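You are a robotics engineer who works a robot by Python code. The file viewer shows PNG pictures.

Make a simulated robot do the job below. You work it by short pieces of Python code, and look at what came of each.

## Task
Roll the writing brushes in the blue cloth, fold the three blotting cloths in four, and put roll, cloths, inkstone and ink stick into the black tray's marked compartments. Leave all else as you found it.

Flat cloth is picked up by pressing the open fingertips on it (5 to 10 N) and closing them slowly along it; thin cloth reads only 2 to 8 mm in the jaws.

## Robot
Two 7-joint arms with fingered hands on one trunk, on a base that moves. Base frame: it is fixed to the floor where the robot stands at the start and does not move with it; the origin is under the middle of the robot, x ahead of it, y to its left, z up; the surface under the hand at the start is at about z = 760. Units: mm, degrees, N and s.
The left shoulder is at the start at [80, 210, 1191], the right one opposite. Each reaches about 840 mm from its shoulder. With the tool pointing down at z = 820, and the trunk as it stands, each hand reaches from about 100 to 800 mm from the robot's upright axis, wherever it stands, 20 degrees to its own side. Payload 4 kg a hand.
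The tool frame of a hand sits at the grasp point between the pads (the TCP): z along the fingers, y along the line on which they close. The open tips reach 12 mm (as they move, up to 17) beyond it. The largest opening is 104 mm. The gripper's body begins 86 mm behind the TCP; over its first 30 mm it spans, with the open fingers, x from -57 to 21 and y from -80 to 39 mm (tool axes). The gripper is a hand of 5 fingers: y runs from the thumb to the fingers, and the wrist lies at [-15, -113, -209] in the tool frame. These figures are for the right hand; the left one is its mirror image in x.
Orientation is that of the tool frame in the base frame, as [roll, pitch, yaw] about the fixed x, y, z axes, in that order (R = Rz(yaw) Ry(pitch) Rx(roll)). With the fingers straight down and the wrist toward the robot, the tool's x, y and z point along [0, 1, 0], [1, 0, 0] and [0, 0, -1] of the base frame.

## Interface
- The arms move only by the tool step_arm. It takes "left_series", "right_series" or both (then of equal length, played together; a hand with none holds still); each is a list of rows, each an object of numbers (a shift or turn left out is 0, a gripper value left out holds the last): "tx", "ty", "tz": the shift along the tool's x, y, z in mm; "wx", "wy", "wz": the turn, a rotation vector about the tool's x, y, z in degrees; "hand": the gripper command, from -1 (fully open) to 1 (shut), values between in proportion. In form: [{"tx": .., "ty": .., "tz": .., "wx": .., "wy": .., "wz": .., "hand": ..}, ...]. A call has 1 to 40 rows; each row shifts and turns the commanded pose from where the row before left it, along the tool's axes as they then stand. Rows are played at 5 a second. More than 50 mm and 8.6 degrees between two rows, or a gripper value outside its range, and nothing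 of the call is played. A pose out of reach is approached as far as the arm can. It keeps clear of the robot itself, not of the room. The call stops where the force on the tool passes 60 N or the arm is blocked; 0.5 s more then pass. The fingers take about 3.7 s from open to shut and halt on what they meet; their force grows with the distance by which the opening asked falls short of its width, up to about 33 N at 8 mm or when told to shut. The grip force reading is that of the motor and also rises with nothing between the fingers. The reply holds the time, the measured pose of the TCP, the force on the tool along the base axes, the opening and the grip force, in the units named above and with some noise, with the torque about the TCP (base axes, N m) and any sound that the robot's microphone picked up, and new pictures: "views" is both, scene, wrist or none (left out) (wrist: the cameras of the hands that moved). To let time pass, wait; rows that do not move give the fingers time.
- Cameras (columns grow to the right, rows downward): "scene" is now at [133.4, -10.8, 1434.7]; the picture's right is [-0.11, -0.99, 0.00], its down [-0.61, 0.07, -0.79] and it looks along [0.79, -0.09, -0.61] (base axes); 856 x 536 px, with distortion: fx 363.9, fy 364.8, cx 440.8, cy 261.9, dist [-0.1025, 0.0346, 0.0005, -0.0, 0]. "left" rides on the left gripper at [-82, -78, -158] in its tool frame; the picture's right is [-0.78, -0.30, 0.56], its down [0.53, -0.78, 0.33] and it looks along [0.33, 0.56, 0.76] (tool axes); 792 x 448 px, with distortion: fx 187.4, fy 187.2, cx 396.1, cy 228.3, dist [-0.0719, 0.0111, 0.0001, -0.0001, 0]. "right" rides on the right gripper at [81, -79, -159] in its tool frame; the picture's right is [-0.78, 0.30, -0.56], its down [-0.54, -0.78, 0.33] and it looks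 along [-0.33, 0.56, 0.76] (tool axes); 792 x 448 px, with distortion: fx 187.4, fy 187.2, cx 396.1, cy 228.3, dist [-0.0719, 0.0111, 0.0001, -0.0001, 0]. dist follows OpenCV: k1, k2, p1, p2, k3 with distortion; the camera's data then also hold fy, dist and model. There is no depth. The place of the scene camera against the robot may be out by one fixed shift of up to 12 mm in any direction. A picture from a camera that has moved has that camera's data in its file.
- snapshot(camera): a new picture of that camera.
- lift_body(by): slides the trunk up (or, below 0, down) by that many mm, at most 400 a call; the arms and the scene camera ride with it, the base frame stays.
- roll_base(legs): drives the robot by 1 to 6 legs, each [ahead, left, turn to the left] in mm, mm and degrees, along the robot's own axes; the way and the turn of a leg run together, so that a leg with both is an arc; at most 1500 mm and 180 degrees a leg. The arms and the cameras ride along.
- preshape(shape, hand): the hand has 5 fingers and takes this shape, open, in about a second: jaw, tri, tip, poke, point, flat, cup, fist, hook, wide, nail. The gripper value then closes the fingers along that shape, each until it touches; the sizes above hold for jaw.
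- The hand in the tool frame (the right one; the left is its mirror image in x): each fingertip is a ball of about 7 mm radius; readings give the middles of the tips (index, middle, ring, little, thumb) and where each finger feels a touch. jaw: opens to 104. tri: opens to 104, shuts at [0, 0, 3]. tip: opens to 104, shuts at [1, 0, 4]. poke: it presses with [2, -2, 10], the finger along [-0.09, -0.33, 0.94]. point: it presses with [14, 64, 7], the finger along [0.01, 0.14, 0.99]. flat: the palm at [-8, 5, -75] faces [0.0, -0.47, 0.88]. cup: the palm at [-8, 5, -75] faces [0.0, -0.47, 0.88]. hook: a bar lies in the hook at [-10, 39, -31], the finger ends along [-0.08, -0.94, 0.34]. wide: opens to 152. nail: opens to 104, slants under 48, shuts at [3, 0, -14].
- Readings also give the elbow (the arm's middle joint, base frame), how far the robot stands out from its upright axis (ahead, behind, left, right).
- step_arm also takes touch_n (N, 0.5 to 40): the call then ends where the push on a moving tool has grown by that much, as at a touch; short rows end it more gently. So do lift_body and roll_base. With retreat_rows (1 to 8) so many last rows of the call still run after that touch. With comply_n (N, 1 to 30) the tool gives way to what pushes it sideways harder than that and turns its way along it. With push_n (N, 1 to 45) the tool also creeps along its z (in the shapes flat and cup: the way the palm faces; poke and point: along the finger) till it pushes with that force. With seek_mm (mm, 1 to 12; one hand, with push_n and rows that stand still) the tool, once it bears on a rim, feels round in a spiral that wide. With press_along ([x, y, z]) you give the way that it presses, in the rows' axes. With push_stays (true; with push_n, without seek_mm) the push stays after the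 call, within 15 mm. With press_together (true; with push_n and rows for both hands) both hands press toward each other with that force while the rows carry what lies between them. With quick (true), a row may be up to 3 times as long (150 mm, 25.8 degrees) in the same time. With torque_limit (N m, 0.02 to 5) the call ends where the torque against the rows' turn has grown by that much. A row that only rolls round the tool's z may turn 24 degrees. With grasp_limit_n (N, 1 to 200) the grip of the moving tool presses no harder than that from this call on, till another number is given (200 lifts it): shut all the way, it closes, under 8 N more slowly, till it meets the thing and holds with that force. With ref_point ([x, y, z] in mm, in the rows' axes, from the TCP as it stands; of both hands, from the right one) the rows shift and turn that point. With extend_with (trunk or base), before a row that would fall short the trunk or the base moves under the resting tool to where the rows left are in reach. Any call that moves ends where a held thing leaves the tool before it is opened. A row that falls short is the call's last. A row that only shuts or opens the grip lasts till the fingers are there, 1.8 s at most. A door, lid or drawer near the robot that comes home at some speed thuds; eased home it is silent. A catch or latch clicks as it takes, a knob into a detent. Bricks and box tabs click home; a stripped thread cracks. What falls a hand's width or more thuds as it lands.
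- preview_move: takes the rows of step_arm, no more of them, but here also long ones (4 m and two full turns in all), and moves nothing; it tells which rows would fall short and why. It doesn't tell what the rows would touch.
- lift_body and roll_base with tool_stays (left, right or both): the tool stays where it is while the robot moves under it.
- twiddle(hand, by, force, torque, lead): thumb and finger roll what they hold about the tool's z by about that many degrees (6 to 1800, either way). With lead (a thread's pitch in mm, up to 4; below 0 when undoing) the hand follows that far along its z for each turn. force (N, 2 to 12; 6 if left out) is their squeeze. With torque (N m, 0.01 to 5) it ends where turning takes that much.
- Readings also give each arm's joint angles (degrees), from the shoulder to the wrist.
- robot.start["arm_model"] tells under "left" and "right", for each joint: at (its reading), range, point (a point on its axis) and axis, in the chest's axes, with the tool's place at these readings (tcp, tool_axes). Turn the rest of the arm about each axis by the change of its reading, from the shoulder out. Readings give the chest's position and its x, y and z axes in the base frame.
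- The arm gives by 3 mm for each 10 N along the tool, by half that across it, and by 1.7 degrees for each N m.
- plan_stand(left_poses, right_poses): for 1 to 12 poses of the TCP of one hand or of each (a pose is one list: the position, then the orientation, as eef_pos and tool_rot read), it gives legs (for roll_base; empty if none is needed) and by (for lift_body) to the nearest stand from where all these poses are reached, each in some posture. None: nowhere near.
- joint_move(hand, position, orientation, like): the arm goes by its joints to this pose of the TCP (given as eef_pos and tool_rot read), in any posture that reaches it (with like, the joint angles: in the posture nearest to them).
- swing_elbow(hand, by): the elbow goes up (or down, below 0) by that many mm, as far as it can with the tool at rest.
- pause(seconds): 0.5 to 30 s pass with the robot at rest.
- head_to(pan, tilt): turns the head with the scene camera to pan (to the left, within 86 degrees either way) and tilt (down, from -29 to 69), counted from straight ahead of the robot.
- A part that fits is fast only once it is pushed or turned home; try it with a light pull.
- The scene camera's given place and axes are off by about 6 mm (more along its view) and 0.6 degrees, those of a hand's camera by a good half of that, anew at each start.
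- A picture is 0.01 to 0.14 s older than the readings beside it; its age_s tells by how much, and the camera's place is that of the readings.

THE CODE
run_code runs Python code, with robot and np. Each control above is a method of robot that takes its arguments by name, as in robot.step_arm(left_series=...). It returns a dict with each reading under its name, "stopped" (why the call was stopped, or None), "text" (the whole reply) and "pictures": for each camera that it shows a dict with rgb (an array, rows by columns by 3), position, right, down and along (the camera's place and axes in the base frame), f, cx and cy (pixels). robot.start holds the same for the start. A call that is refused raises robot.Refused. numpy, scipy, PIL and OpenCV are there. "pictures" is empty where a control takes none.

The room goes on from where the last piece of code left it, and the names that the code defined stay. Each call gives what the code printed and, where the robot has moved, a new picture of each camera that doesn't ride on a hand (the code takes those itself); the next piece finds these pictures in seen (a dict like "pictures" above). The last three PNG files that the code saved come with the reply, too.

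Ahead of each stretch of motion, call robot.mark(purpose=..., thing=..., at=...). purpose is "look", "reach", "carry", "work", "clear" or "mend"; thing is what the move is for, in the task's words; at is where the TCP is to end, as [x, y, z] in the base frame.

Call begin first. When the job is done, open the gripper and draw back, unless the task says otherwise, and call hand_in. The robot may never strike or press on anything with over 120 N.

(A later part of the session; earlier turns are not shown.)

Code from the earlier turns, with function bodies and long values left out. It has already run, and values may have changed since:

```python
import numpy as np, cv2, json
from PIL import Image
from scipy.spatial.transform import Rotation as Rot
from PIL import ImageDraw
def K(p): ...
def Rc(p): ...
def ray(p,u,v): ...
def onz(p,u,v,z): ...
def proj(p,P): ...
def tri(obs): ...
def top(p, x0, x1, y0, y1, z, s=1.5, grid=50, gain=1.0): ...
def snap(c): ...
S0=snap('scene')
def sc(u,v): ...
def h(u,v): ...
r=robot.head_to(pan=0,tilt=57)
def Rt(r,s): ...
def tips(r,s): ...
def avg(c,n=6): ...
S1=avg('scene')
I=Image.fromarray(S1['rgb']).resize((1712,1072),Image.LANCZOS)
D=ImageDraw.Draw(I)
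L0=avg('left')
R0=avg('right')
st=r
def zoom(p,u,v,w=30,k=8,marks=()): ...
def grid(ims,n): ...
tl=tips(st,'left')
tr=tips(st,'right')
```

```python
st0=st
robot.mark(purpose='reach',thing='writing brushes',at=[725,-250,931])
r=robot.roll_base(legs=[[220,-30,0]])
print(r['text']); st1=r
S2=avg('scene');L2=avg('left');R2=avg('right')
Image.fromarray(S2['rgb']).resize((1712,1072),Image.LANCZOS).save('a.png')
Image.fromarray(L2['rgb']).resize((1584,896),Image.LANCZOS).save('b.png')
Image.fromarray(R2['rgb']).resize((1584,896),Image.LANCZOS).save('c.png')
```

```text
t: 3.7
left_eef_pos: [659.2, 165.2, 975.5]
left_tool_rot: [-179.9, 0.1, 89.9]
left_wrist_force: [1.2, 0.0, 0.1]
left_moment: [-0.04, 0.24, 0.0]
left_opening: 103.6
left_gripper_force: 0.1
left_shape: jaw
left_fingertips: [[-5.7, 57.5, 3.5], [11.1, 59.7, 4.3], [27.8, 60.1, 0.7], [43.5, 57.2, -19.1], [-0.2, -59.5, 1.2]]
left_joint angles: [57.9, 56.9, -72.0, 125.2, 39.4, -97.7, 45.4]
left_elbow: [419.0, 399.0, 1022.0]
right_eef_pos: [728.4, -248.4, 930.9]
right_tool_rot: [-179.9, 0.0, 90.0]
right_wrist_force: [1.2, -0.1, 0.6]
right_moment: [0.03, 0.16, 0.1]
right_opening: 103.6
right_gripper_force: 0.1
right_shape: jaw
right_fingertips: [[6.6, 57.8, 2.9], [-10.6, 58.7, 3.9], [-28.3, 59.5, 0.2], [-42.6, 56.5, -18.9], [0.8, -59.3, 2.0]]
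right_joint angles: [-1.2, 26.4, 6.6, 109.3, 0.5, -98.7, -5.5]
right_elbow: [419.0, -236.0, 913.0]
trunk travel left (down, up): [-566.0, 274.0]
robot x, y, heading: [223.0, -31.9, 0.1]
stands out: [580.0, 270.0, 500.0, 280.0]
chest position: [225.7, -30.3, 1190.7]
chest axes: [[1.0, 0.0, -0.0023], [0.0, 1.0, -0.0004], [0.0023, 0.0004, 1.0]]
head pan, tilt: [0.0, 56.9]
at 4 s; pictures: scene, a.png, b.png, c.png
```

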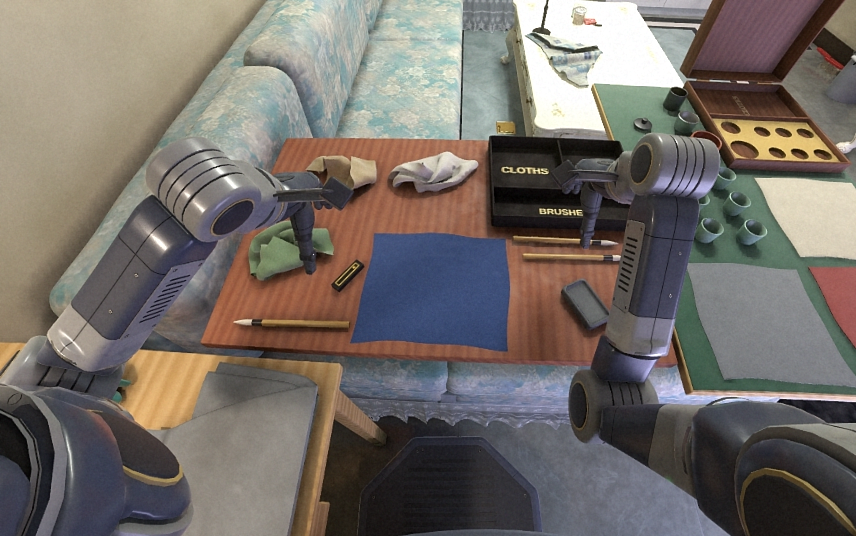

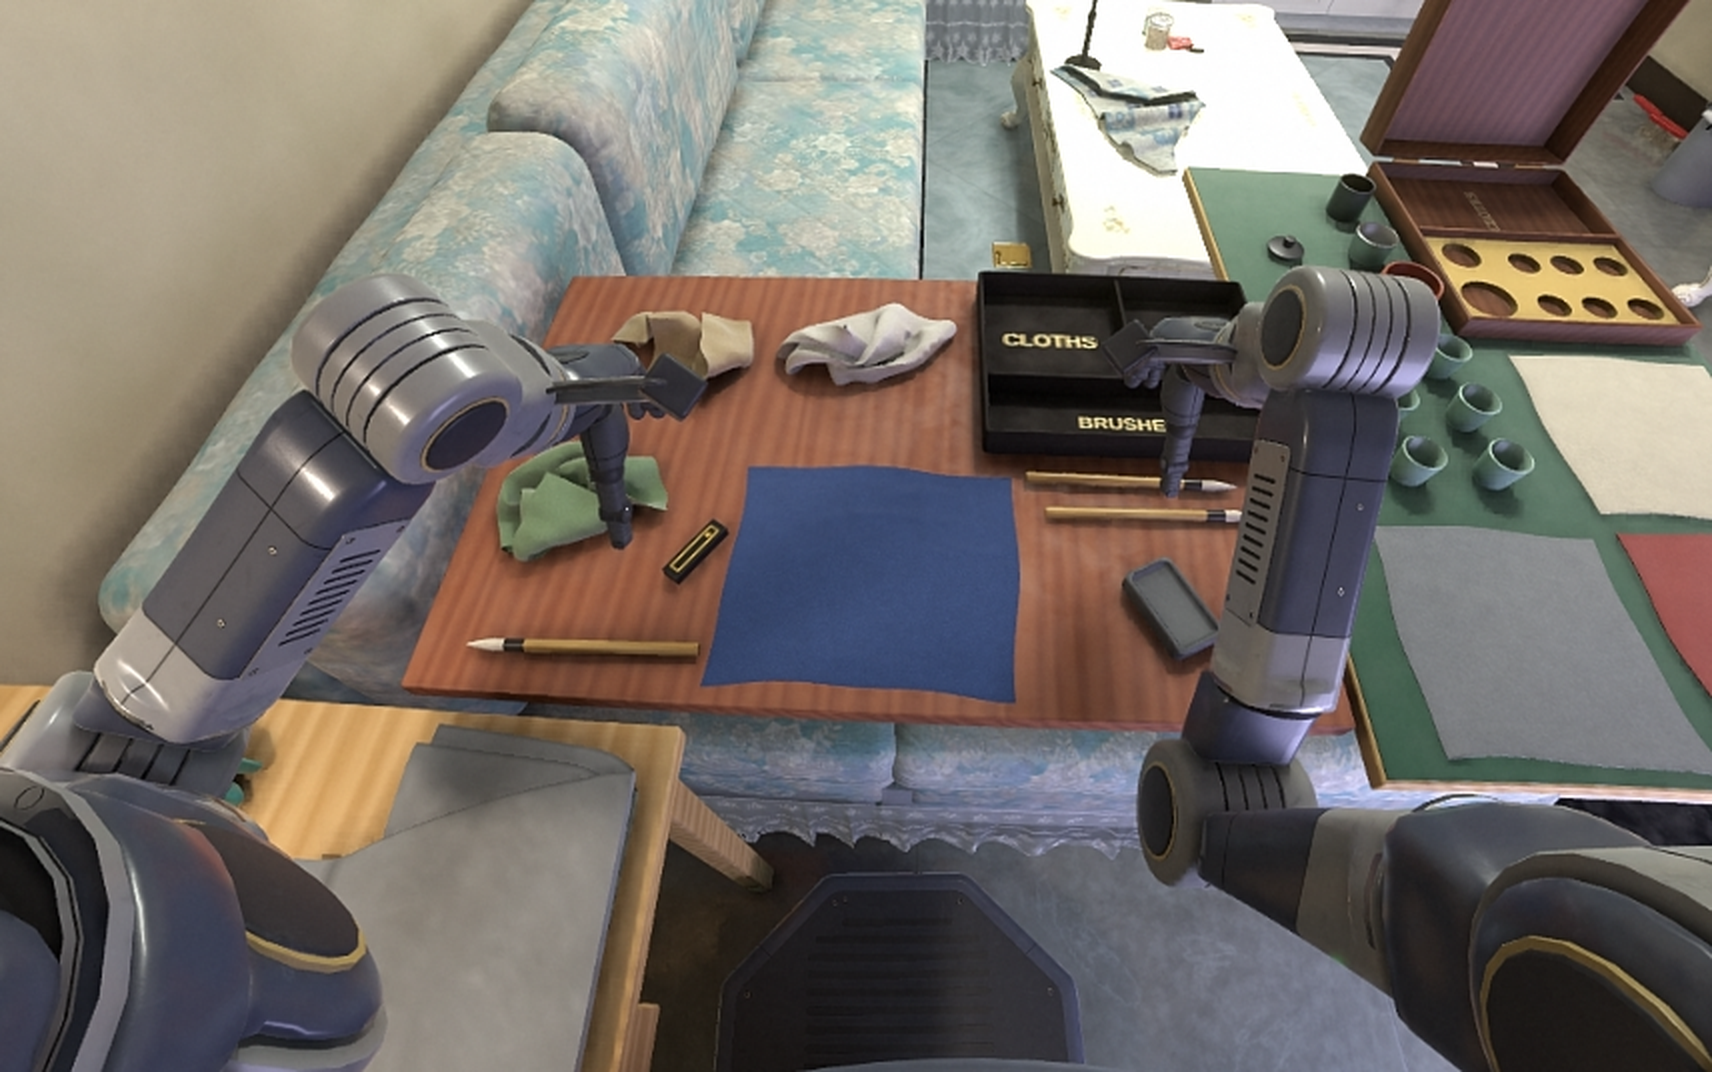

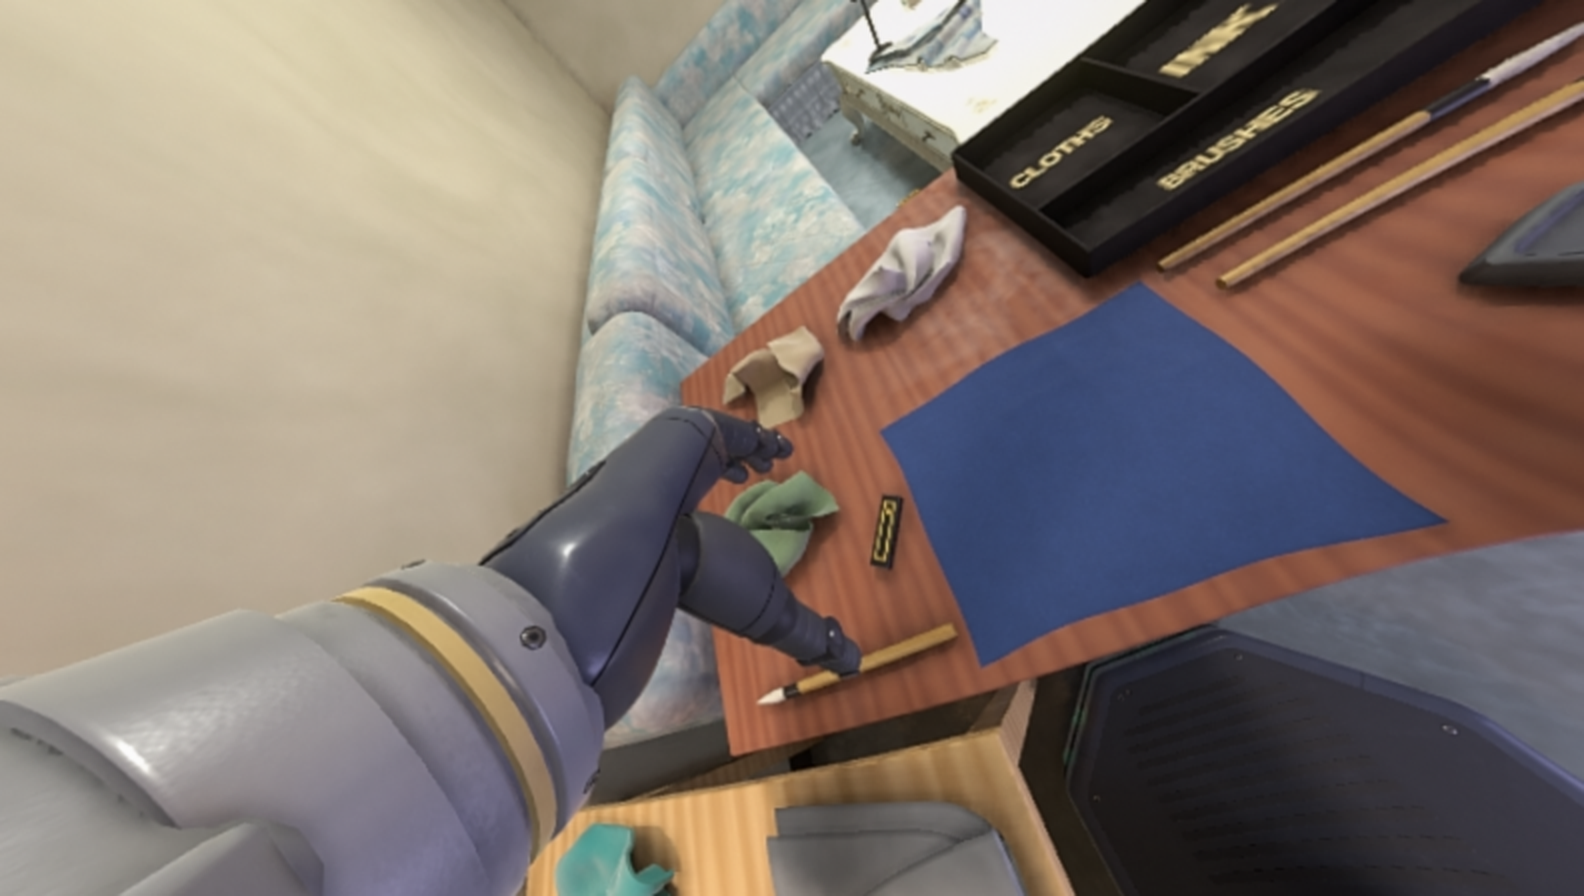

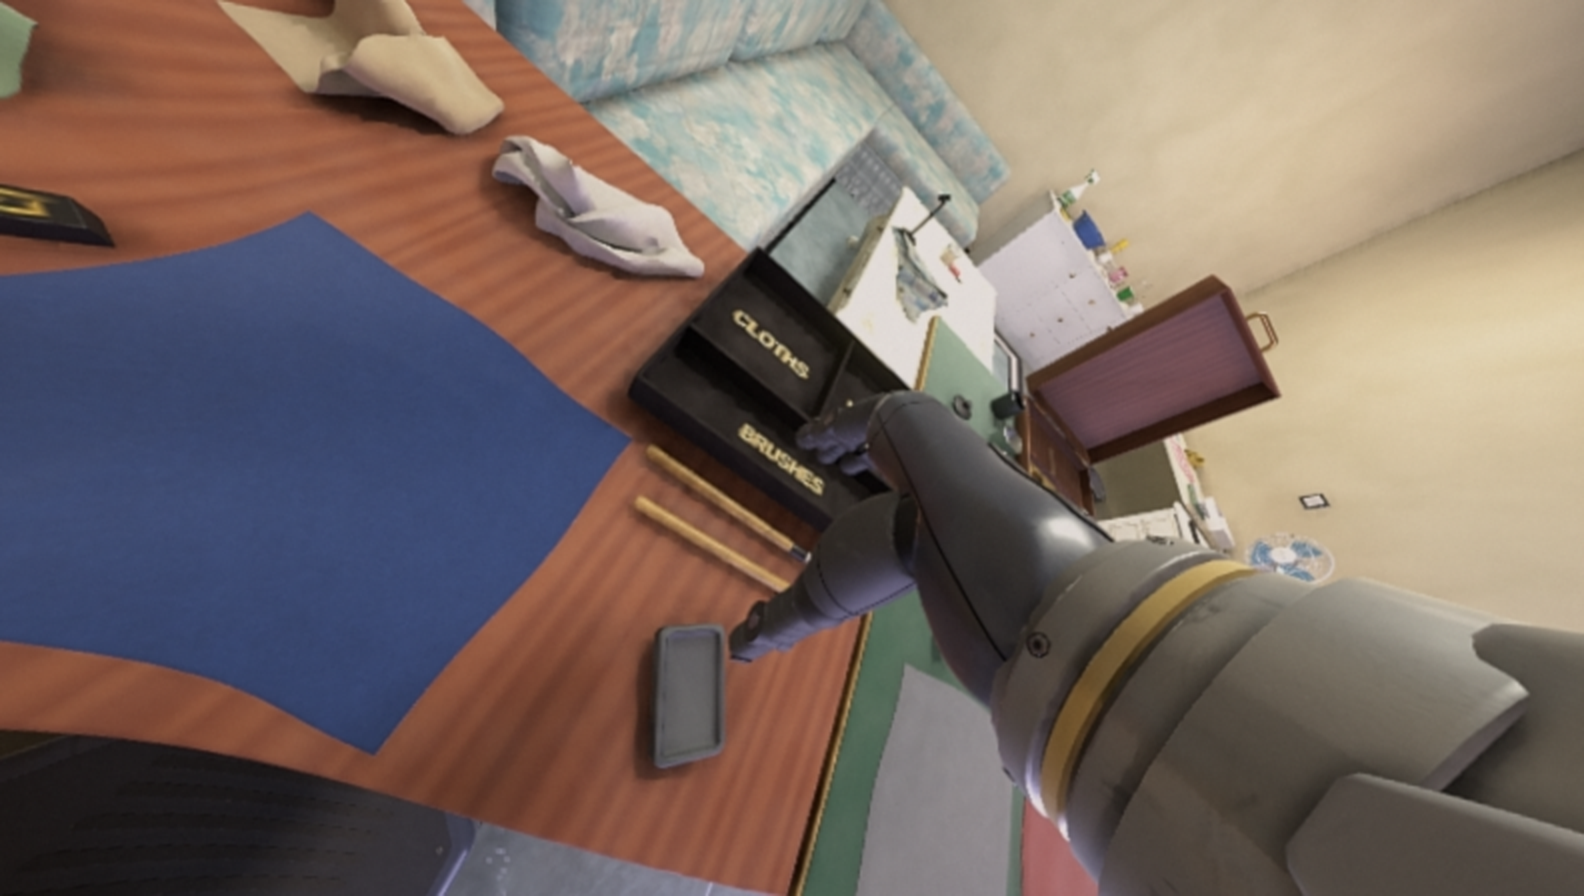

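```python
from scipy.optimize import least_squares
V={'S0':S0,'S1':S1,'S2':S2,'L0':L0,'L2':L2,'R0':R0,'R2':R2}
pts={
'nl':{'S0':sc(515,683),'S1':h(754,489),'S2':h(701,685),'L0':h(898,445),'R0':h(284,237),'L2':h(981,667)},
'nr':{'S0':sc(1000,659),'S1':h(1022,499),'S2':h(1015,703),'L0':h(1174,290),'R0':h(625,468),'L2':h(1448,521),'R2':h(376,756)},
'fl':{'S0':sc(571,379),'S1':h(790,328),'S2':h(749,466),'L0':h(834,309),'R0':h(548,149),'L2':h(880,431),'R2':h(309,211)},
'fr':{'S0':sc(958,365),'S1':h(1018,336),'S2':h(1011,478),'L0':h(1022,179),'R0':h(748,320),'L2':h(1141,282),'R2':h(633,439)},
'b2':{'S0':sc(1013,402),'S1':h(1046,360),'S2':h(1046,513),'L0':h(1073,168),'R0':h(759,357),'L2':h(1221,284),'R2':h(639,502)},
'b3':{'S0':sc(979,357),'S1':h(1030,334),'S2':h(1027,477),'L0':h(1034,162),'R0':h(763,327),'L2':h(1161,266),'R2':h(650,451)},
'b1':{'S0':sc(508,629),'S1':h(752,460),'S2':h(698,650),'L0':h(878,426),'R0':h(322,206),'L2':h(954,631)},
'b1t':{'S1':h(551,461),'S2':h(466,645),'L0':h(734,516),'L2':h(757,702)},
'tfl':{'S0':sc(291,153),'S1':h(627,186),'S2':h(573,276),'L0':h(679,312),'L2':h(680,383)},
'wc':{'S1':h(740,514),'S2':h(682,728),'L0':h(905,478),'L2':h(1000,731)},
'bg':{'S0':sc(393,296),'S1':h(688,275),'L0':h(743,329),'R0':h(496,27),'R2':h(217,1)},
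'lid':{'S0':(696,84),'R0':h(1242,340),'R2':h(1280,396)},
'lid2':{'S0':(612,82),'R0':h(1182,236),'R2':h(1214,275)},
'leg':{'S1':(393,381),'S2':h(765,885),'L0':h(992,586),'R0':h(410,519)},
}
fix=[('S1',tl[4],(309.5,267.5)),('S1',tr[4],(584.5,243.5)),('L0',tl[4],(422.5,328.5)),('R0',tr[4],(371,321.5)),('L0',tl[0],(390.5,223.5)),('L0',tl[1],(380.5,230.5)),('L0',tl[2],(368.5,236)),('R0',tr[0],(402,219)),('R0',tr[1],(412.5,226)),('R0',tr[2],(424.5,231.5))]
def corr(p,c):
    q=dict(p);R=Rc(p);q['position']=np.array(p['position'])+R.T@c[:3]
    R2_=Rot.from_rotvec(np.radians(c[3:6])).as_matrix()@R
    q['right'],q['down'],q['along']=R2_;return q
names=list(pts)
X0=np.array([tri([(V[k],*uv) for k,uv in pts[n].items()])[0] for n in names])
def cams(x):
    C={'S':x[:6],'L':x[6:12],'R':x[12:18]};out={}
    for k,p in V.items():
        q=corr(p,C[k[0]])
        if k[1]!='2': q['position']=q['position']+np.r_[x[18:20],0]
        out[k]=q
    return out
def res(x,verbose=False):
    cs=cams(x);X=x[20:].reshape(-1,3);e=[]
    for n,P in zip(names,X):
        for k,uv in pts[n].items():
            d=proj(cs[k],P)[0]-uv;e+=list(d/0.6)
            if verbose and np.abs(d).max()>1.2: print(n,k,d.round(1))
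    for k,P,uv in fix:
        d=proj(cs[k],P+np.r_[x[18:20],0])[0]-uv;e+=list(d/1.2)
        if verbose: print('fix',k,d.round(1))
    e+=list(x[:3]/8)+list(x[3:6]/0.7)+list(x[6:9]/3)+list(x[9:12]/0.4)+list(x[12:15]/3)+list(x[15:18]/0.4)+list(x[18:20]/1.5)
    z=X[:4,2];e+=list((z-z.mean())/0.5)
    return np.array(e)
sol=least_squares(res,np.r_[np.zeros(20),X0.ravel()],loss='soft_l1')
x=sol.x;res(x,True);print(x[:18].reshape(3,6).round(2),x[18:20])
for n,P in zip(names,x[20:].reshape(-1,3)):print(n,P.round(1))
CAL={'scene':x[:6].copy(),'left':x[6:12].copy(),'right':x[12:18].copy()}
```

```text
fix S1 [0.4 0.1]
fix S1 [-1.  -0.1]
fix L0 [-1.1  0.4]
fix R0 [ 0.2 -0.2]
fix L0 [0.4 0.8]
fix L0 [-0.1 -0.1]
fix L0 [0.1 0.2]
fix R0 [ 0.6 -0.5]
fix R0 [ 0.4 -0.1]
fix R0 [0.8 0.4]
[[-1.115e+01  7.500e+00  2.550e+00 -8.000e-02  1.600e-01 -6.100e-01]
 [-3.290e+00 -4.190e+00 -1.940e+00 -5.200e-01 -7.000e-02  4.200e-01]
 [ 8.900e-01 -7.200e-01 -2.540e+00  3.200e-01  1.400e-01 -1.000e-02]] [-2.00603692  0.28823644]
nl [571.1 152.2 759.5]
nr [ 552.4 -136.5  759.6]
fl [824.2 130.  759.7]
fr [ 804.1 -158.3  759.5]
b2 [ 756.4 -190.2  763.7]
b3 [ 801.7 -175.2  766.4]
b1 [605.4 157.9 764.2]
b1t [611.8 390.9 760.2]
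tfl [1176.6  418.5  751.9]
wc [527.2 160.6 772.2]
bg [938.4 279.6 759.5]
lid [ 1441.  -1124.4  1163.3]
lid2 [1504.7 -812.6 1156.8]
leg [492.  207.1 -61.6]
at 4 s; pictures: none, as the robot has not moved
```

```python
ZT=758.5
def cam(c,n=4): return corr(avg(c,n),CAL[c])
S=corr(S2,CAL['scene']);L=corr(L2,CAL['left']);R=corr(R2,CAL['right'])
top(S,520,1180,-520,470,ZT,1.7,gain=1.2).save('a.png')
grid([top(L,540,900,-450,450,ZT+6,1.7,gain=1.2),top(R,540,900,-450,450,ZT+6,1.7,gain=1.2)],1).save('b.png')
```

```text
at 4 s; pictures: a.png, b.png
```

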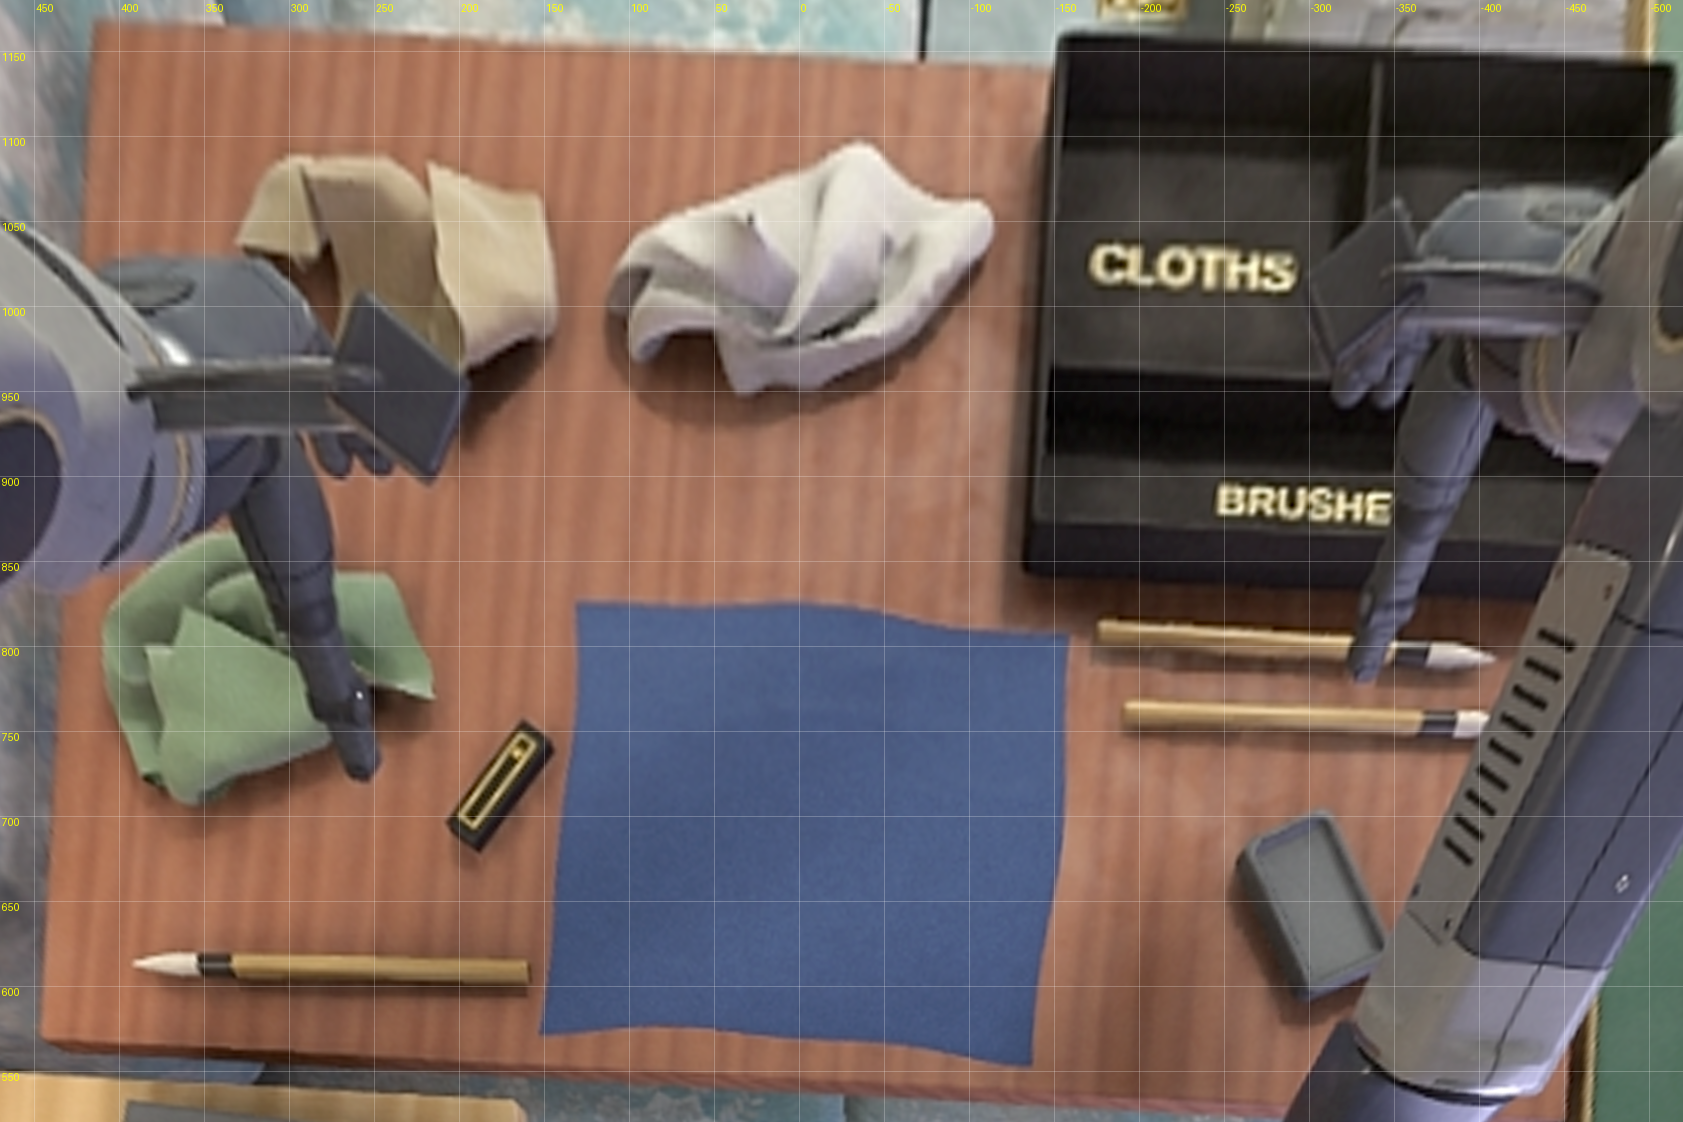

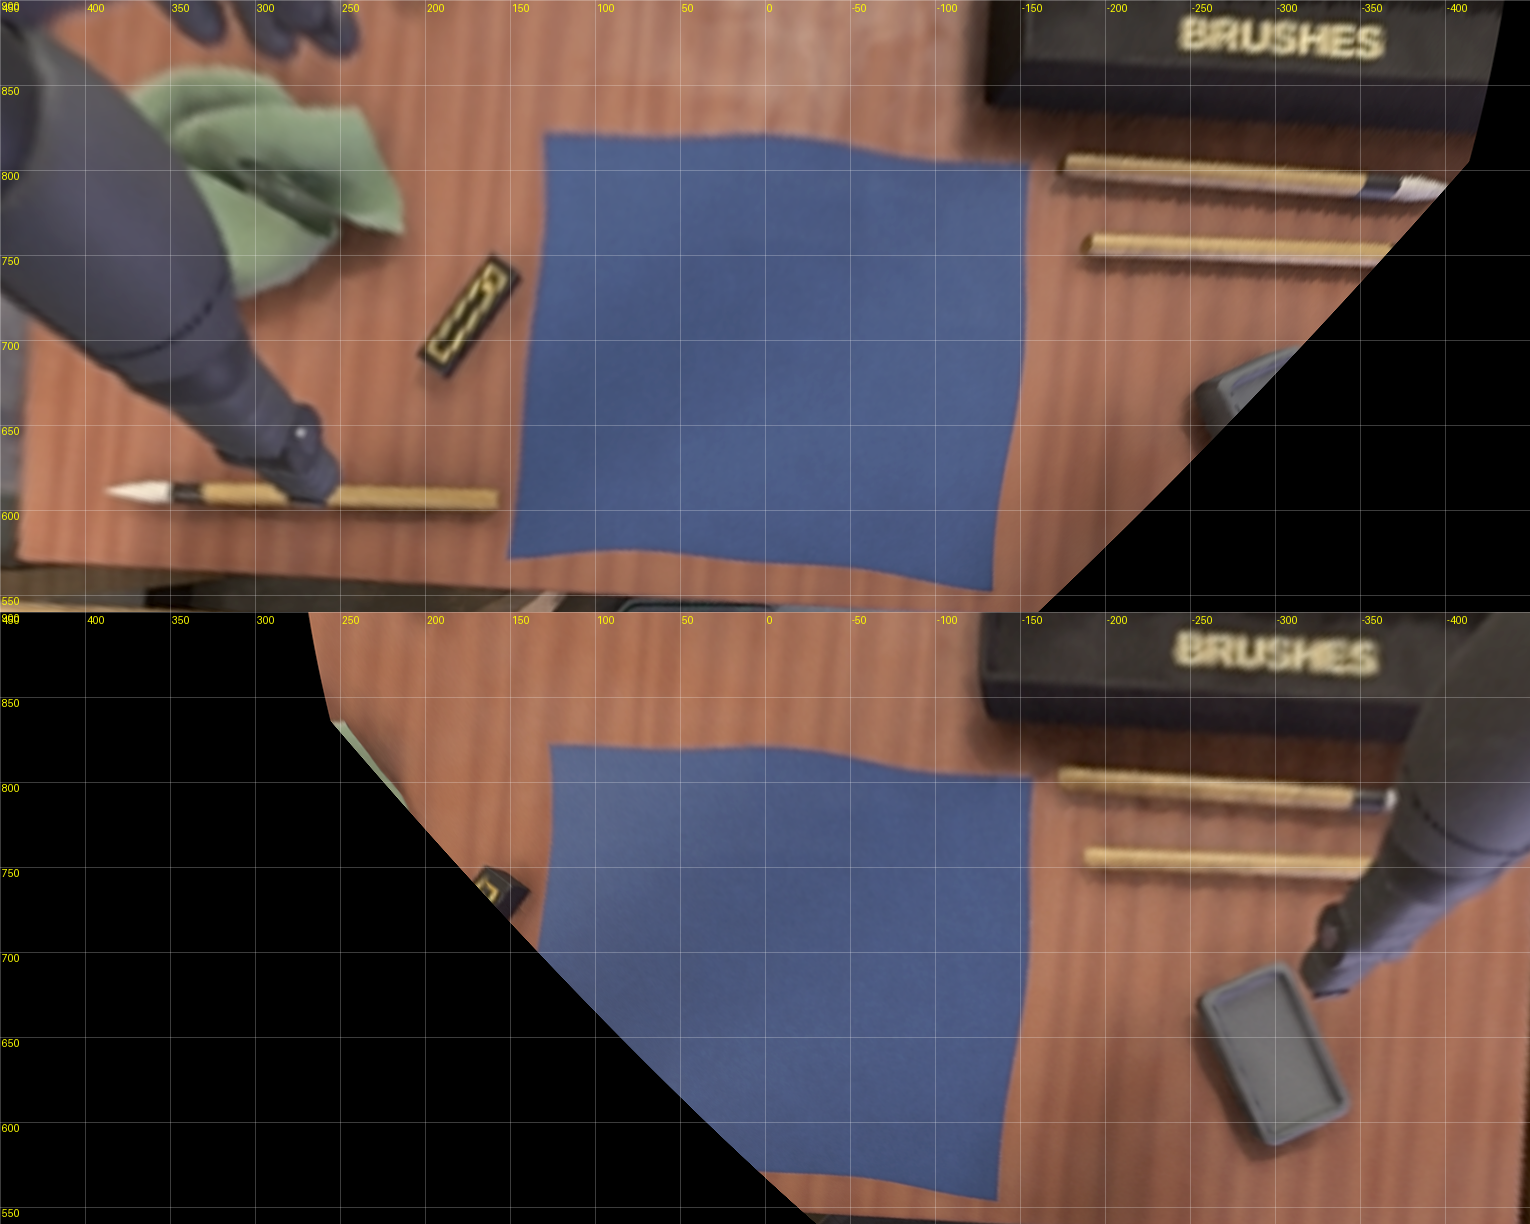

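```python
from scipy.spatial.transform import Slerp
from scipy.interpolate import PchipInterpolator
ST=st1
def rot(ax,a): return Rot.from_euler(ax,a,degrees=True).as_matrix()
RD=np.array([[0,1,0],[1,0,0],[0,0,-1.]])
def ori(s,yaw=0,th=0,ph=0):
    # yaw: about z; th>0: wrist leans forward; ph>0: wrist leans to its own side
    return rot('z',yaw)@rot('y',th)@rot('x',ph if s=='right' else -ph)@RD
def hv(w): return float(np.clip(1-2*w/104.,-1,1))
CMD={}
def sync(s=None):
    for k in ([s] if s else ['left','right']): CMD[k]=(np.array(ST[k+'_eef_pos'],float),Rt(ST,k))
sync()
def path(s,wps,v=40,w=7.5,n=None):
    # wps: list of (pos,R or None); smooth path, returns list of poses
    P=[CMD[s][0]];Rs=[CMD[s][1]]
    for p,R_ in wps: P.append(np.array(p,float));Rs.append(Rs[-1] if R_ is None else R_)
    P=np.array(P);RR=Rot.from_matrix(np.array(Rs))
    d=[max(np.linalg.norm(P[i+1]-P[i])/v,np.degrees((RR[i].inv()*RR[i+1]).magnitude())/w,0.3) for i in range(len(P)-1)]
    T=np.r_[0,np.cumsum(d)];f=PchipInterpolator(T,P);sl=Slerp(T,RR)
    N=n or max(1,int(np.ceil(T[-1]*1.25)))
    u=np.arange(1,N+1)/N; u=0.6*u+0.4*(3*u*u-2*u**3)
    return [(f(min(t*T[-1],T[-1])),sl(min(t*T[-1],T[-1])).as_matrix()) for t in u]
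def rows(s,poses,hand=None):
    p0,R0_=CMD[s];out=[]
    for i,(p,R_) in enumerate(poses):
        t=R0_.T@(p-p0);w=np.degrees(Rot.from_matrix(R0_.T@R_).as_rotvec())
        d=dict(tx=t[0],ty=t[1],tz=t[2],wx=w[0],wy=w[1],wz=w[2]);d={k:round(float(x),3) for k,x in d.items()}
        hh=hand[i] if isinstance(hand,(list,np.ndarray)) else hand
        if hh is not None: d['hand']=float(hh)
        out.append(d);p0,R0_=p,R_
    return out
def brief(r,ss=('left','right')):
    print('t',r['t'],'stopped:',r['stopped'])
    for s in ss: print(' ',s,r[s+'_eef_pos'],r[s+'_tool_rot'],'F',r[s+'_wrist_force'],'open',r[s+'_opening'],'grip',r[s+'_gripper_force'],'j',np.round(r[s+'_joint angles']).astype(int).tolist(),'elb',r[s+'_elbow'])
    for l in r['text'].split('\n'):
        k=l.split(':')[0]
        if not any(k.endswith(e) for e in['eef_pos','tool_rot','wrist_force','moment','opening','gripper_force','shape','fingertips','angles','elbow','(down, up)','heading','stands out','chest position','chest axes','tilt']) and k!='t': print('  |',l)
def play(L=None,R=None,hl=None,hr=None,prev=False,**kw):
    global ST
    a={};n=max(len(L or []),len(R or []))
    PP={}
    for s,P,hh in(('left',L,hl),('right',R,hr)):
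        if P:
            P=list(P)+[P[-1]]*(n-len(P))
            if isinstance(hh,(list,np.ndarray)): hh=list(hh)+[hh[-1]]*(n-len(hh))
            a[s+'_series']=rows(s,P,hh);PP[s]=P
    if prev:
        r=robot.preview_move(**a);print(r['text']);return r
    r=robot.step_arm(**a,**kw);ST=r
    for s in PP:
        CMD[s]=PP[s][-1]
        if r['stopped'] or 'push_n' in kw or 'short' in r['text']: sync(s)
    brief(r,list(PP));return r
def go(L=None,R=None,hl=None,hr=None,v=40,w=7.5,**kw):
    n=max(len(path(s,W,v,w)) for s,W in(('left',L),('right',R)) if W)
    return play(path('left',L,v,w,n) if L else None,path('right',R,v,w,n) if R else None,hl,hr,**kw)
def still(s,n): return [CMD[s]]*n
S1c=corr(S1,CAL['scene']);L0c=corr(L0,CAL['left']);R0c=corr(R0,CAL['right'])
grid([zoom(S,500,185,60,6),zoom(S1c,550,125,80,4),zoom(L,530,90,70,5),zoom(R,360,180,70,5)],2).save('a.png')
r=go(L=[((608.5,258,800),ori('left',-1.4))],R=[((753.5,-290,800),ori('right',-1.6))],hl=hv(30),hr=hv(26),prev=True)
```

```text
every row is in reach
left fingertips at the last pose, as now bent (base frame): [[665.0, 250.0, 798.0], [667.0, 267.0, 797.0], [668.0, 284.0, 801.0], [666.0, 299.0, 820.0], [549.0, 259.0, 798.0]]
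right fingertips at the last pose, as now bent (base frame): [[811.0, -286.0, 798.0], [811.0, -303.0, 797.0], [811.0, -320.0, 801.0], [808.0, -335.0, 820.0], [694.0, -289.0, 799.0]]
at 4 s; pictures: scene, a.png
```

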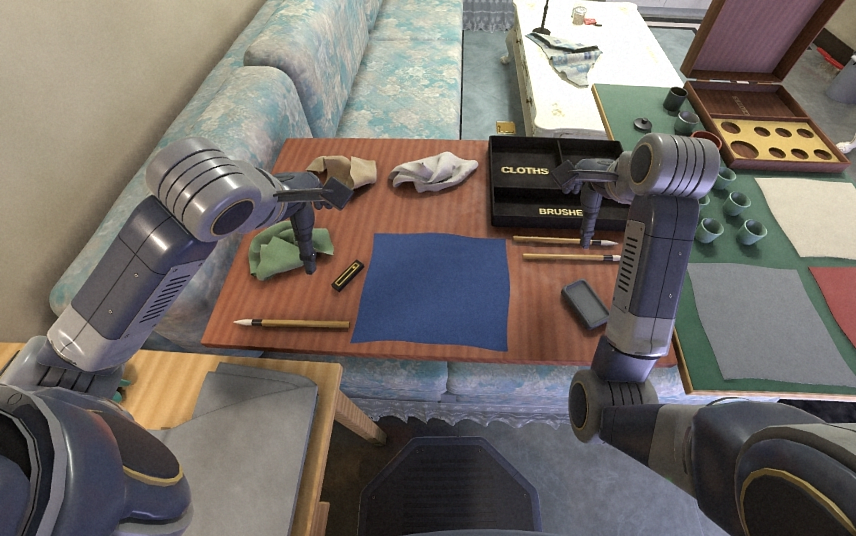

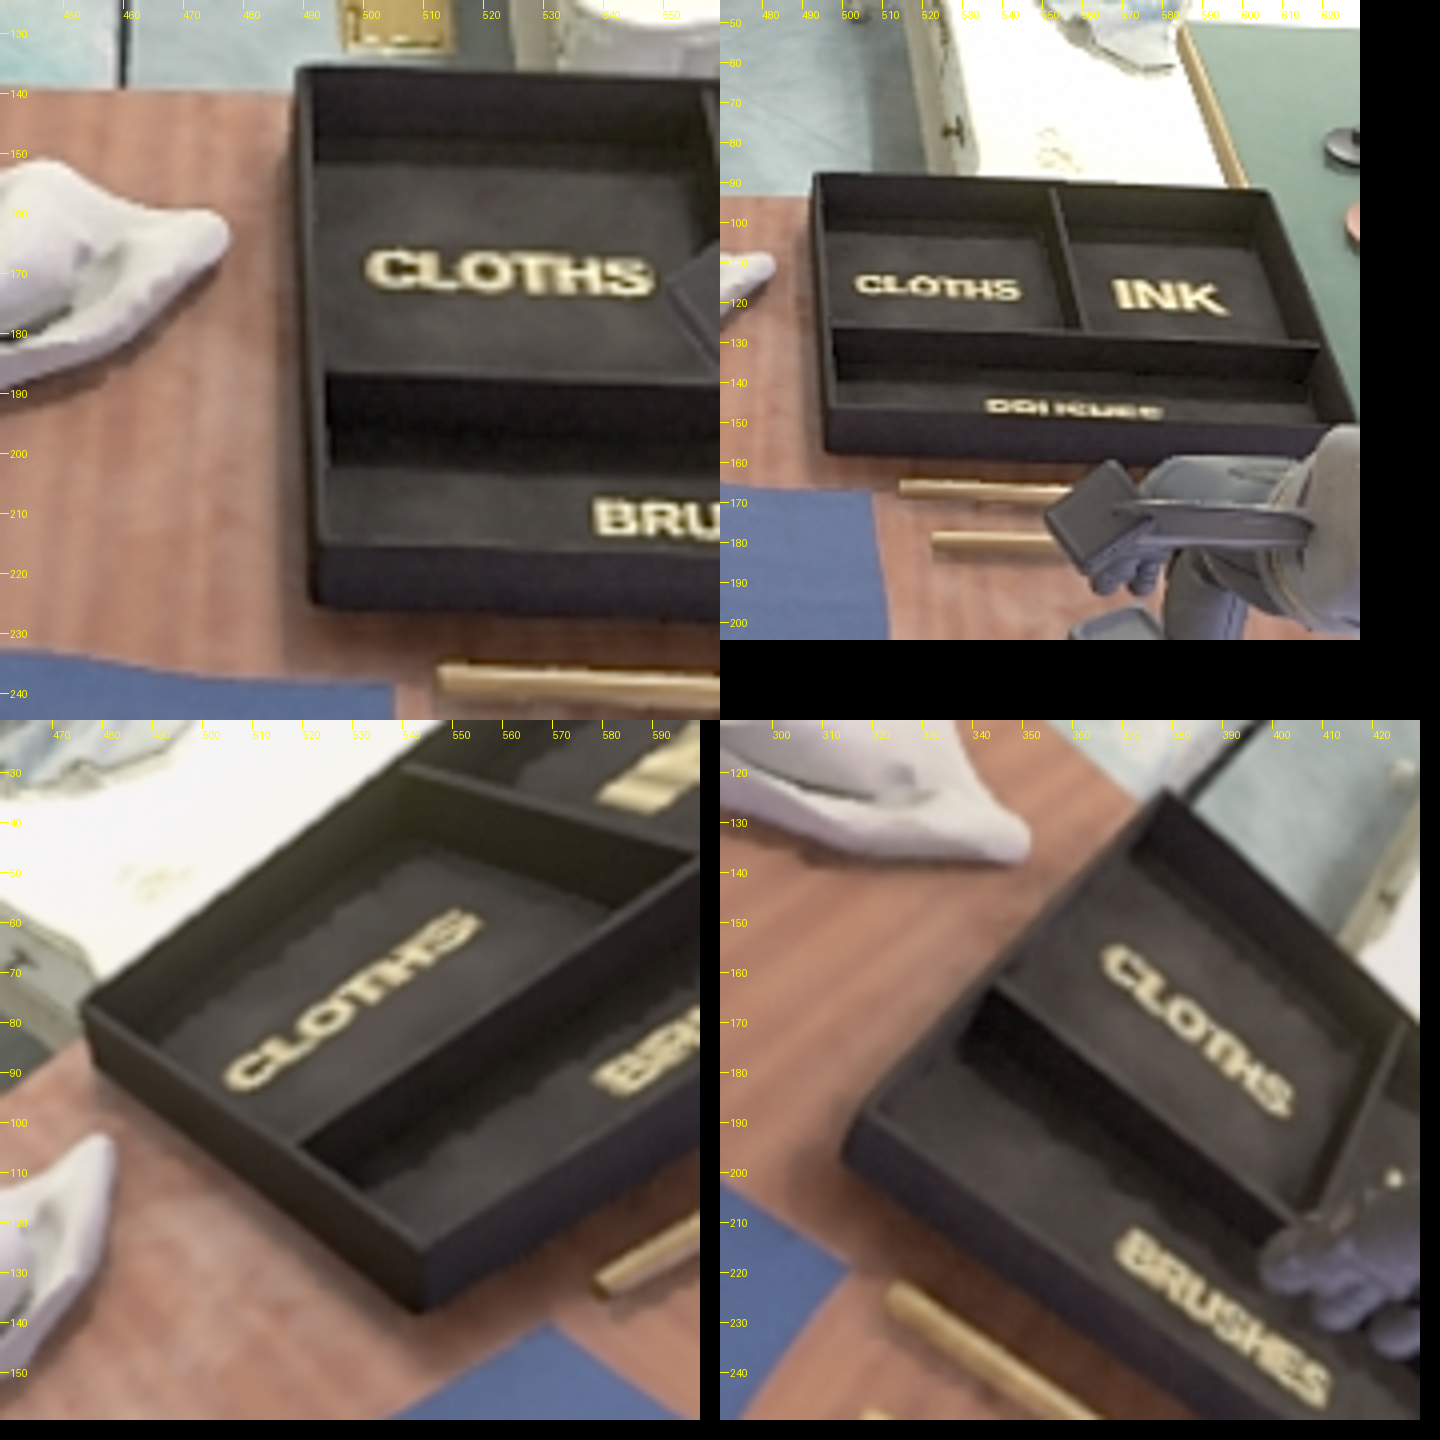

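```python
print(tri([(S,491,215),(L,544,125),(R,317,188)]),tri([(S,488,135.5),(L,476,77),(R,379,123.5)]))
robot.mark(purpose='reach',thing='writing brushes',at=[608.5,258,785])
r=go(L=[((615,245,850),ori('left',-1.4)),((608.5,258,785),None)],R=[((750,-284,840),ori('right',-1.6)),((753.5,-290,785),None)],hl=hv(28),hr=hv(26),v=22)
print(r['left_fingertips'],r['right_fingertips'])
def big(p,k=2): return Image.fromarray(p['rgb']).resize((int(p['rgb'].shape[1]*k),int(p['rgb'].shape[0]*k)),Image.LANCZOS)
def crop(p,u0,v0,u1,v1,k=3,g=1.0,marks=()):
    I=Image.fromarray(p['rgb']).crop((u0,v0,u1,v1)).resize((int((u1-u0)*k),int((v1-v0)*k)),Image.BICUBIC)
    if g!=1: I=Image.fromarray((255*(np.array(I)/255.)**(1/g)).astype('u1'))
    D=ImageDraw.Draw(I);st_=20 if k>=3 else 50
    for t in range(u0//st_*st_+st_,u1,st_): D.line([((t-u0+.5)*k,0),((t-u0+.5)*k,6)],fill='yellow');D.text(((t-u0+.5)*k-8,7),str(t),fill='yellow')
    for t in range(v0//st_*st_+st_,v1,st_): D.line([(0,(t-v0+.5)*k),(6,(t-v0+.5)*k)],fill='yellow');D.text((8,(t-v0+.5)*k-5),str(t),fill='yellow')
    for a,b in marks: D.ellipse([(a-u0+.5)*k-2,(b-v0+.5)*k-2,(a-u0+.5)*k+2,(b-v0+.5)*k+2],fill='red')
    return I
def look():
    global S,L,R
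    S=cam('scene');L=cam('left');R=cam('right')
look()
grid([crop(L,280,150,560,370,3,1.2,proj(L,[(608.5,258,764.5),(606,158,764.5)])),crop(R,240,150,520,370,3,1.2,proj(R,[(753.5,-290,764.5),(756.5,-190,764.5)]))],2).save('a.png')
```

```text
(array([ 837.9413779 , -128.62296646,  800.65208344]), [2.9, 1.5, 2.4]) (array([1104.32068454, -144.88840097,  799.39569842]), [3.8, 1.8, 2.1])
t 7.5 stopped: None
  left [608.2, 257.5, 785.5] [-179.9, 0.2, 88.9] F [-0.1, 0.1, 0.3] open 27.2 grip 0.0 j [102, 56, -122, 115, 24, -48, 36] elb [235.0, 424.0, 1030.0]
  right [753.8, -289.8, 784.8] [-179.9, 0.0, 88.5] F [0.6, 0.3, 0.6] open 26.4 grip 0.2 j [3, 15, 10, 91, 4, -69, -11] elb [362.0, -240.0, 896.0]
  | left joints allow a turn about the tool's z of: [30.0, -90.0]
  | right joints allow a turn about the tool's z of: [170.0, -160.0]
[[-6.4, 20.8, 5.3], [10.9, 21.2, 4.1], [26.3, 20.9, -0.1], [43.2, 24.4, -12.1], [-0.4, -21.5, 3.3]] [[6.3, 19.8, 4.0], [-10.4, 19.9, 4.1], [-26.0, 21.0, -0.2], [-43.1, 23.1, -11.7], [-0.4, -20.3, 2.8]]
at 7 s; pictures: scene, a.png
```

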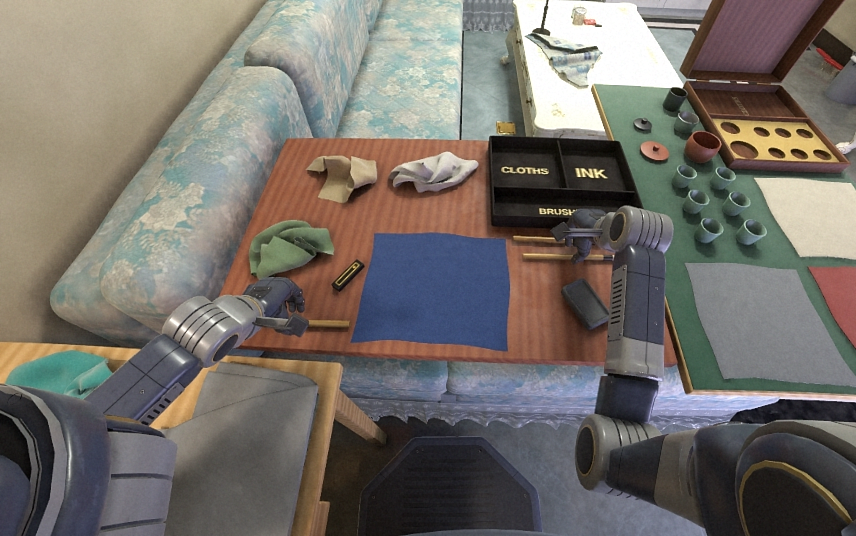

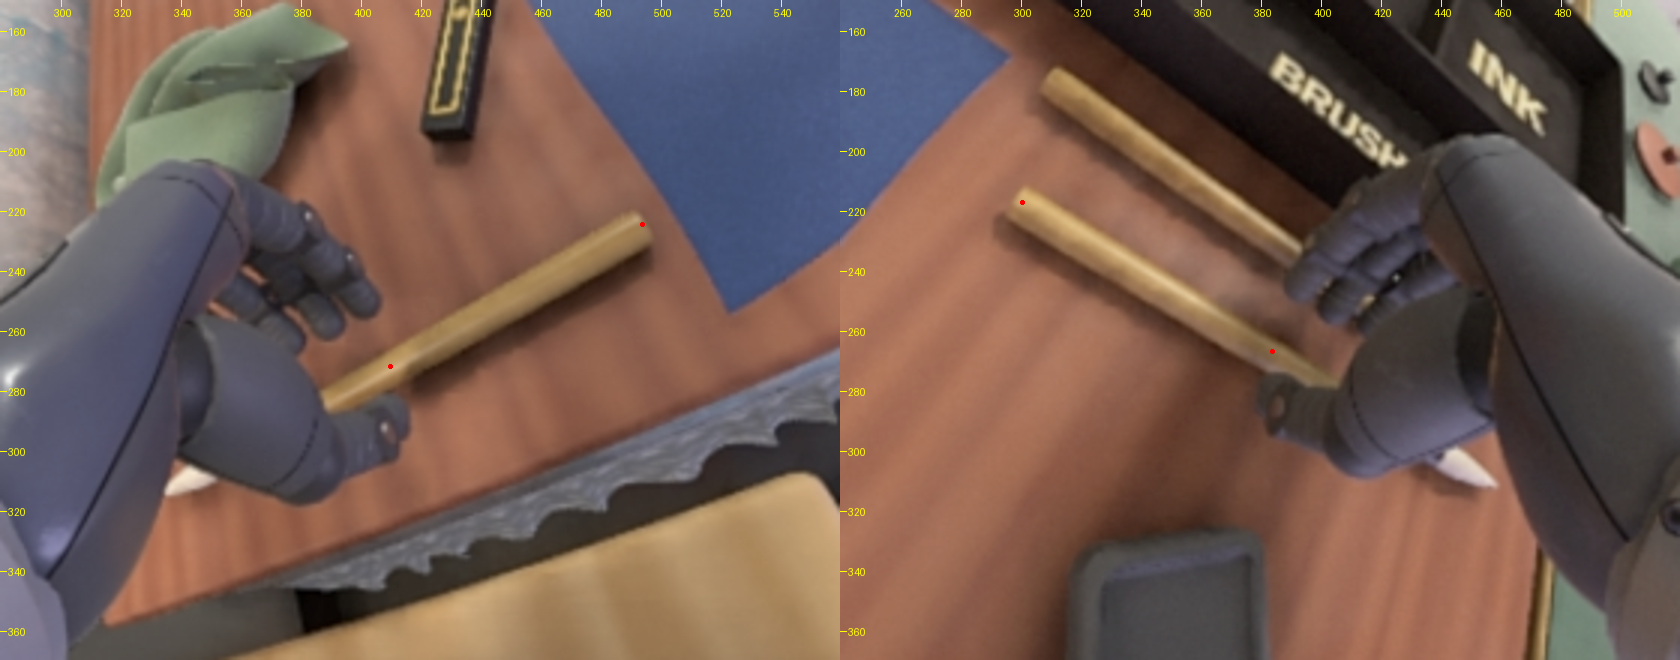

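```python
r=play([((608.5,258,z),CMD['left'][1]) for z in(778,773,772,772,772,772)],[((753.5,-290,z),CMD['right'][1]) for z in(778,773,772,772,772,772)],push_n=3)
print(tips(r,'left').round(1).tolist(),tips(r,'right').round(1).tolist())
```

```text
Traceback (most recent call last):
  File "code11", line 2, in <module>
    r=play([((608.5,258,z),CMD['left'][1]) for z in(778,773,772,772,772,772)],[((753.5,-290,z),CMD['right'][1]) for z in(778,773,772,772,772,772)],push_n=3)
  File "code9", line 48, in play
    a[s+'_series']=rows(s,P,hh);PP[s]=P
                   ~~~~^^^^^^^^
  File "code9", line 28, in rows
    t=R0_.T@(p-p0);w=np.degrees(Rot.from_matrix(R0_.T@R_).as_rotvec())
             ~^~~
TypeError: unsupported operand type(s) for -: 'tuple' and 'tuple'
at 7 s; pictures: none, as the robot has not moved
```

```python
_rows=rows
def rows(s,poses,hand=None): return _rows(s,[(np.array(p,float),R_) for p,R_ in poses],hand)
_play=play
def play(L=None,R=None,*a,**k):
    f=lambda P:[(np.array(p,float),R_) for p,R_ in P] if P else None
    return _play(f(L),f(R),*a,**k)
r=play([((608.5,258,z),CMD['left'][1]) for z in(779,774,774,774,774,774)],[((753.5,-290,z),CMD['right'][1]) for z in(779,774,774,774,774,774)],push_n=3)
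print(tips(r,'left').round(1).tolist(),tips(r,'right').round(1).tolist())
```

```text
t 8.8 stopped: None
  left [607.4, 257.9, 772.3] [-179.8, 0.2, 88.9] F [0.2, 0.5, 2.9] open 29.6 grip 0.1 j [102, 54, -124, 113, 23, -47, 36] elb [234.0, 421.0, 1025.0]
  right [754.1, -289.9, 773.4] [179.7, 0.1, 88.4] F [0.7, -1.2, 3.4] open 26.8 grip 0.1 j [3, 14, 10, 89, 5, -66, -11] elb [357.0, -240.0, 895.0]
  | left_mean force: [0.3, 0.39, 2.31]
  | left_touch: [-, -, -, -, [-3.8, -25.0, 11.8]]
  | right_mean force: [0.89, -0.96, 3.52]
  | right_touch: [-, [-11.2, 36.2, 0.9], -, -, -]
  | left joints allow a turn about the tool's z of: [30.0, -90.0]
  | right joints allow a turn about the tool's z of: [170.0, -150.0]
[[628.2, 251.8, 768.6], [628.8, 268.4, 768.1], [628.8, 283.8, 772.2], [632.7, 300.7, 784.2], [585.9, 257.9, 769.1]] [[774.1, -284.2, 769.5], [773.7, -300.9, 769.4], [774.4, -316.5, 773.8], [775.9, -333.6, 785.3], [733.8, -289.7, 770.5]]
at 9 s; pictures: scene
```

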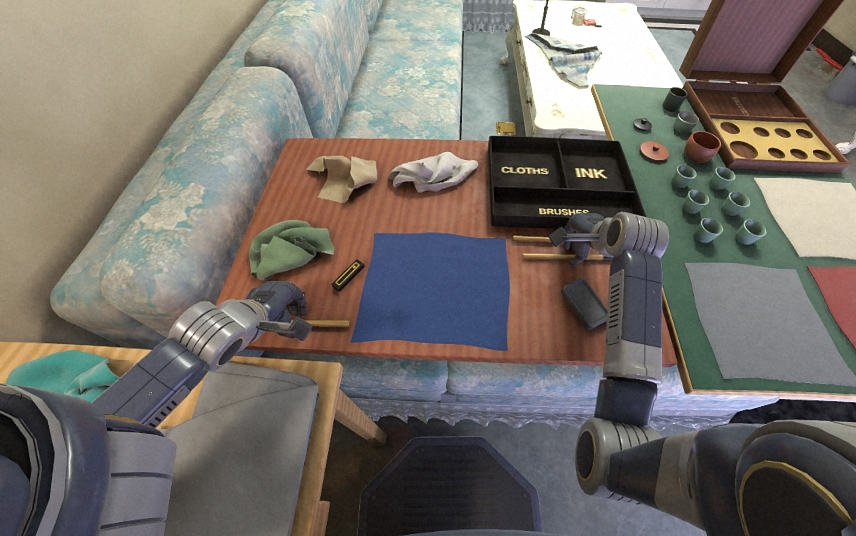

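```python
ZT=760.3
r=play(still('left',7),still('right',7),1,1,push_n=3,grasp_limit_n=8)
print(r['left_fingertips'],r['right_fingertips'])
look()
grid([crop(L,280,150,560,370,3,1.2),crop(R,240,150,520,370,3,1.2)],2).save('a.png')
```

```text
t 12.4 stopped: None
  left [607.3, 257.8, 772.6] [-179.9, 0.1, 88.9] F [0.1, 1.1, 2.8] open 6.2 grip 7.7 j [102, 54, -124, 113, 23, -47, 36] elb [234.0, 421.0, 1025.0]
  right [753.4, -289.9, 772.5] [-179.9, 0.1, 88.6] F [1.6, 0.1, 2.1] open 8.4 grip 7.7 j [3, 14, 10, 89, 5, -67, -12] elb [358.0, -240.0, 895.0]
  | left_mean force: [0.27, 0.53, 2.97]
  | left_touch: [[-6.3, 3.3, 5.4], [10.3, 2.9, 4.0], [27.1, 1.7, 1.7], -, [0.1, -8.0, 5.3]]
  | right_mean force: [1.69, 0.0, 3.01]
  | right_touch: [[6.0, 5.5, 5.1], [-10.3, 4.2, 4.8], [-26.5, 2.8, 3.5], -, [0.3, -7.1, 3.7]]
  | left joints allow a turn about the tool's z of: [30.0, -90.0]
  | right joints allow a turn about the tool's z of: [170.0, -150.0]
[[-6.5, 8.2, 4.0], [10.7, 7.5, 4.4], [26.9, 6.8, 0.1], [42.5, 5.3, -12.2], [0.1, -14.3, 3.1]] [[6.3, 10.0, 3.5], [-11.1, 10.6, 2.4], [-27.0, 6.9, 1.0], [-41.5, 6.5, -11.5], [-0.2, -11.7, 3.5]]
at 12 s; pictures: scene, a.png
```

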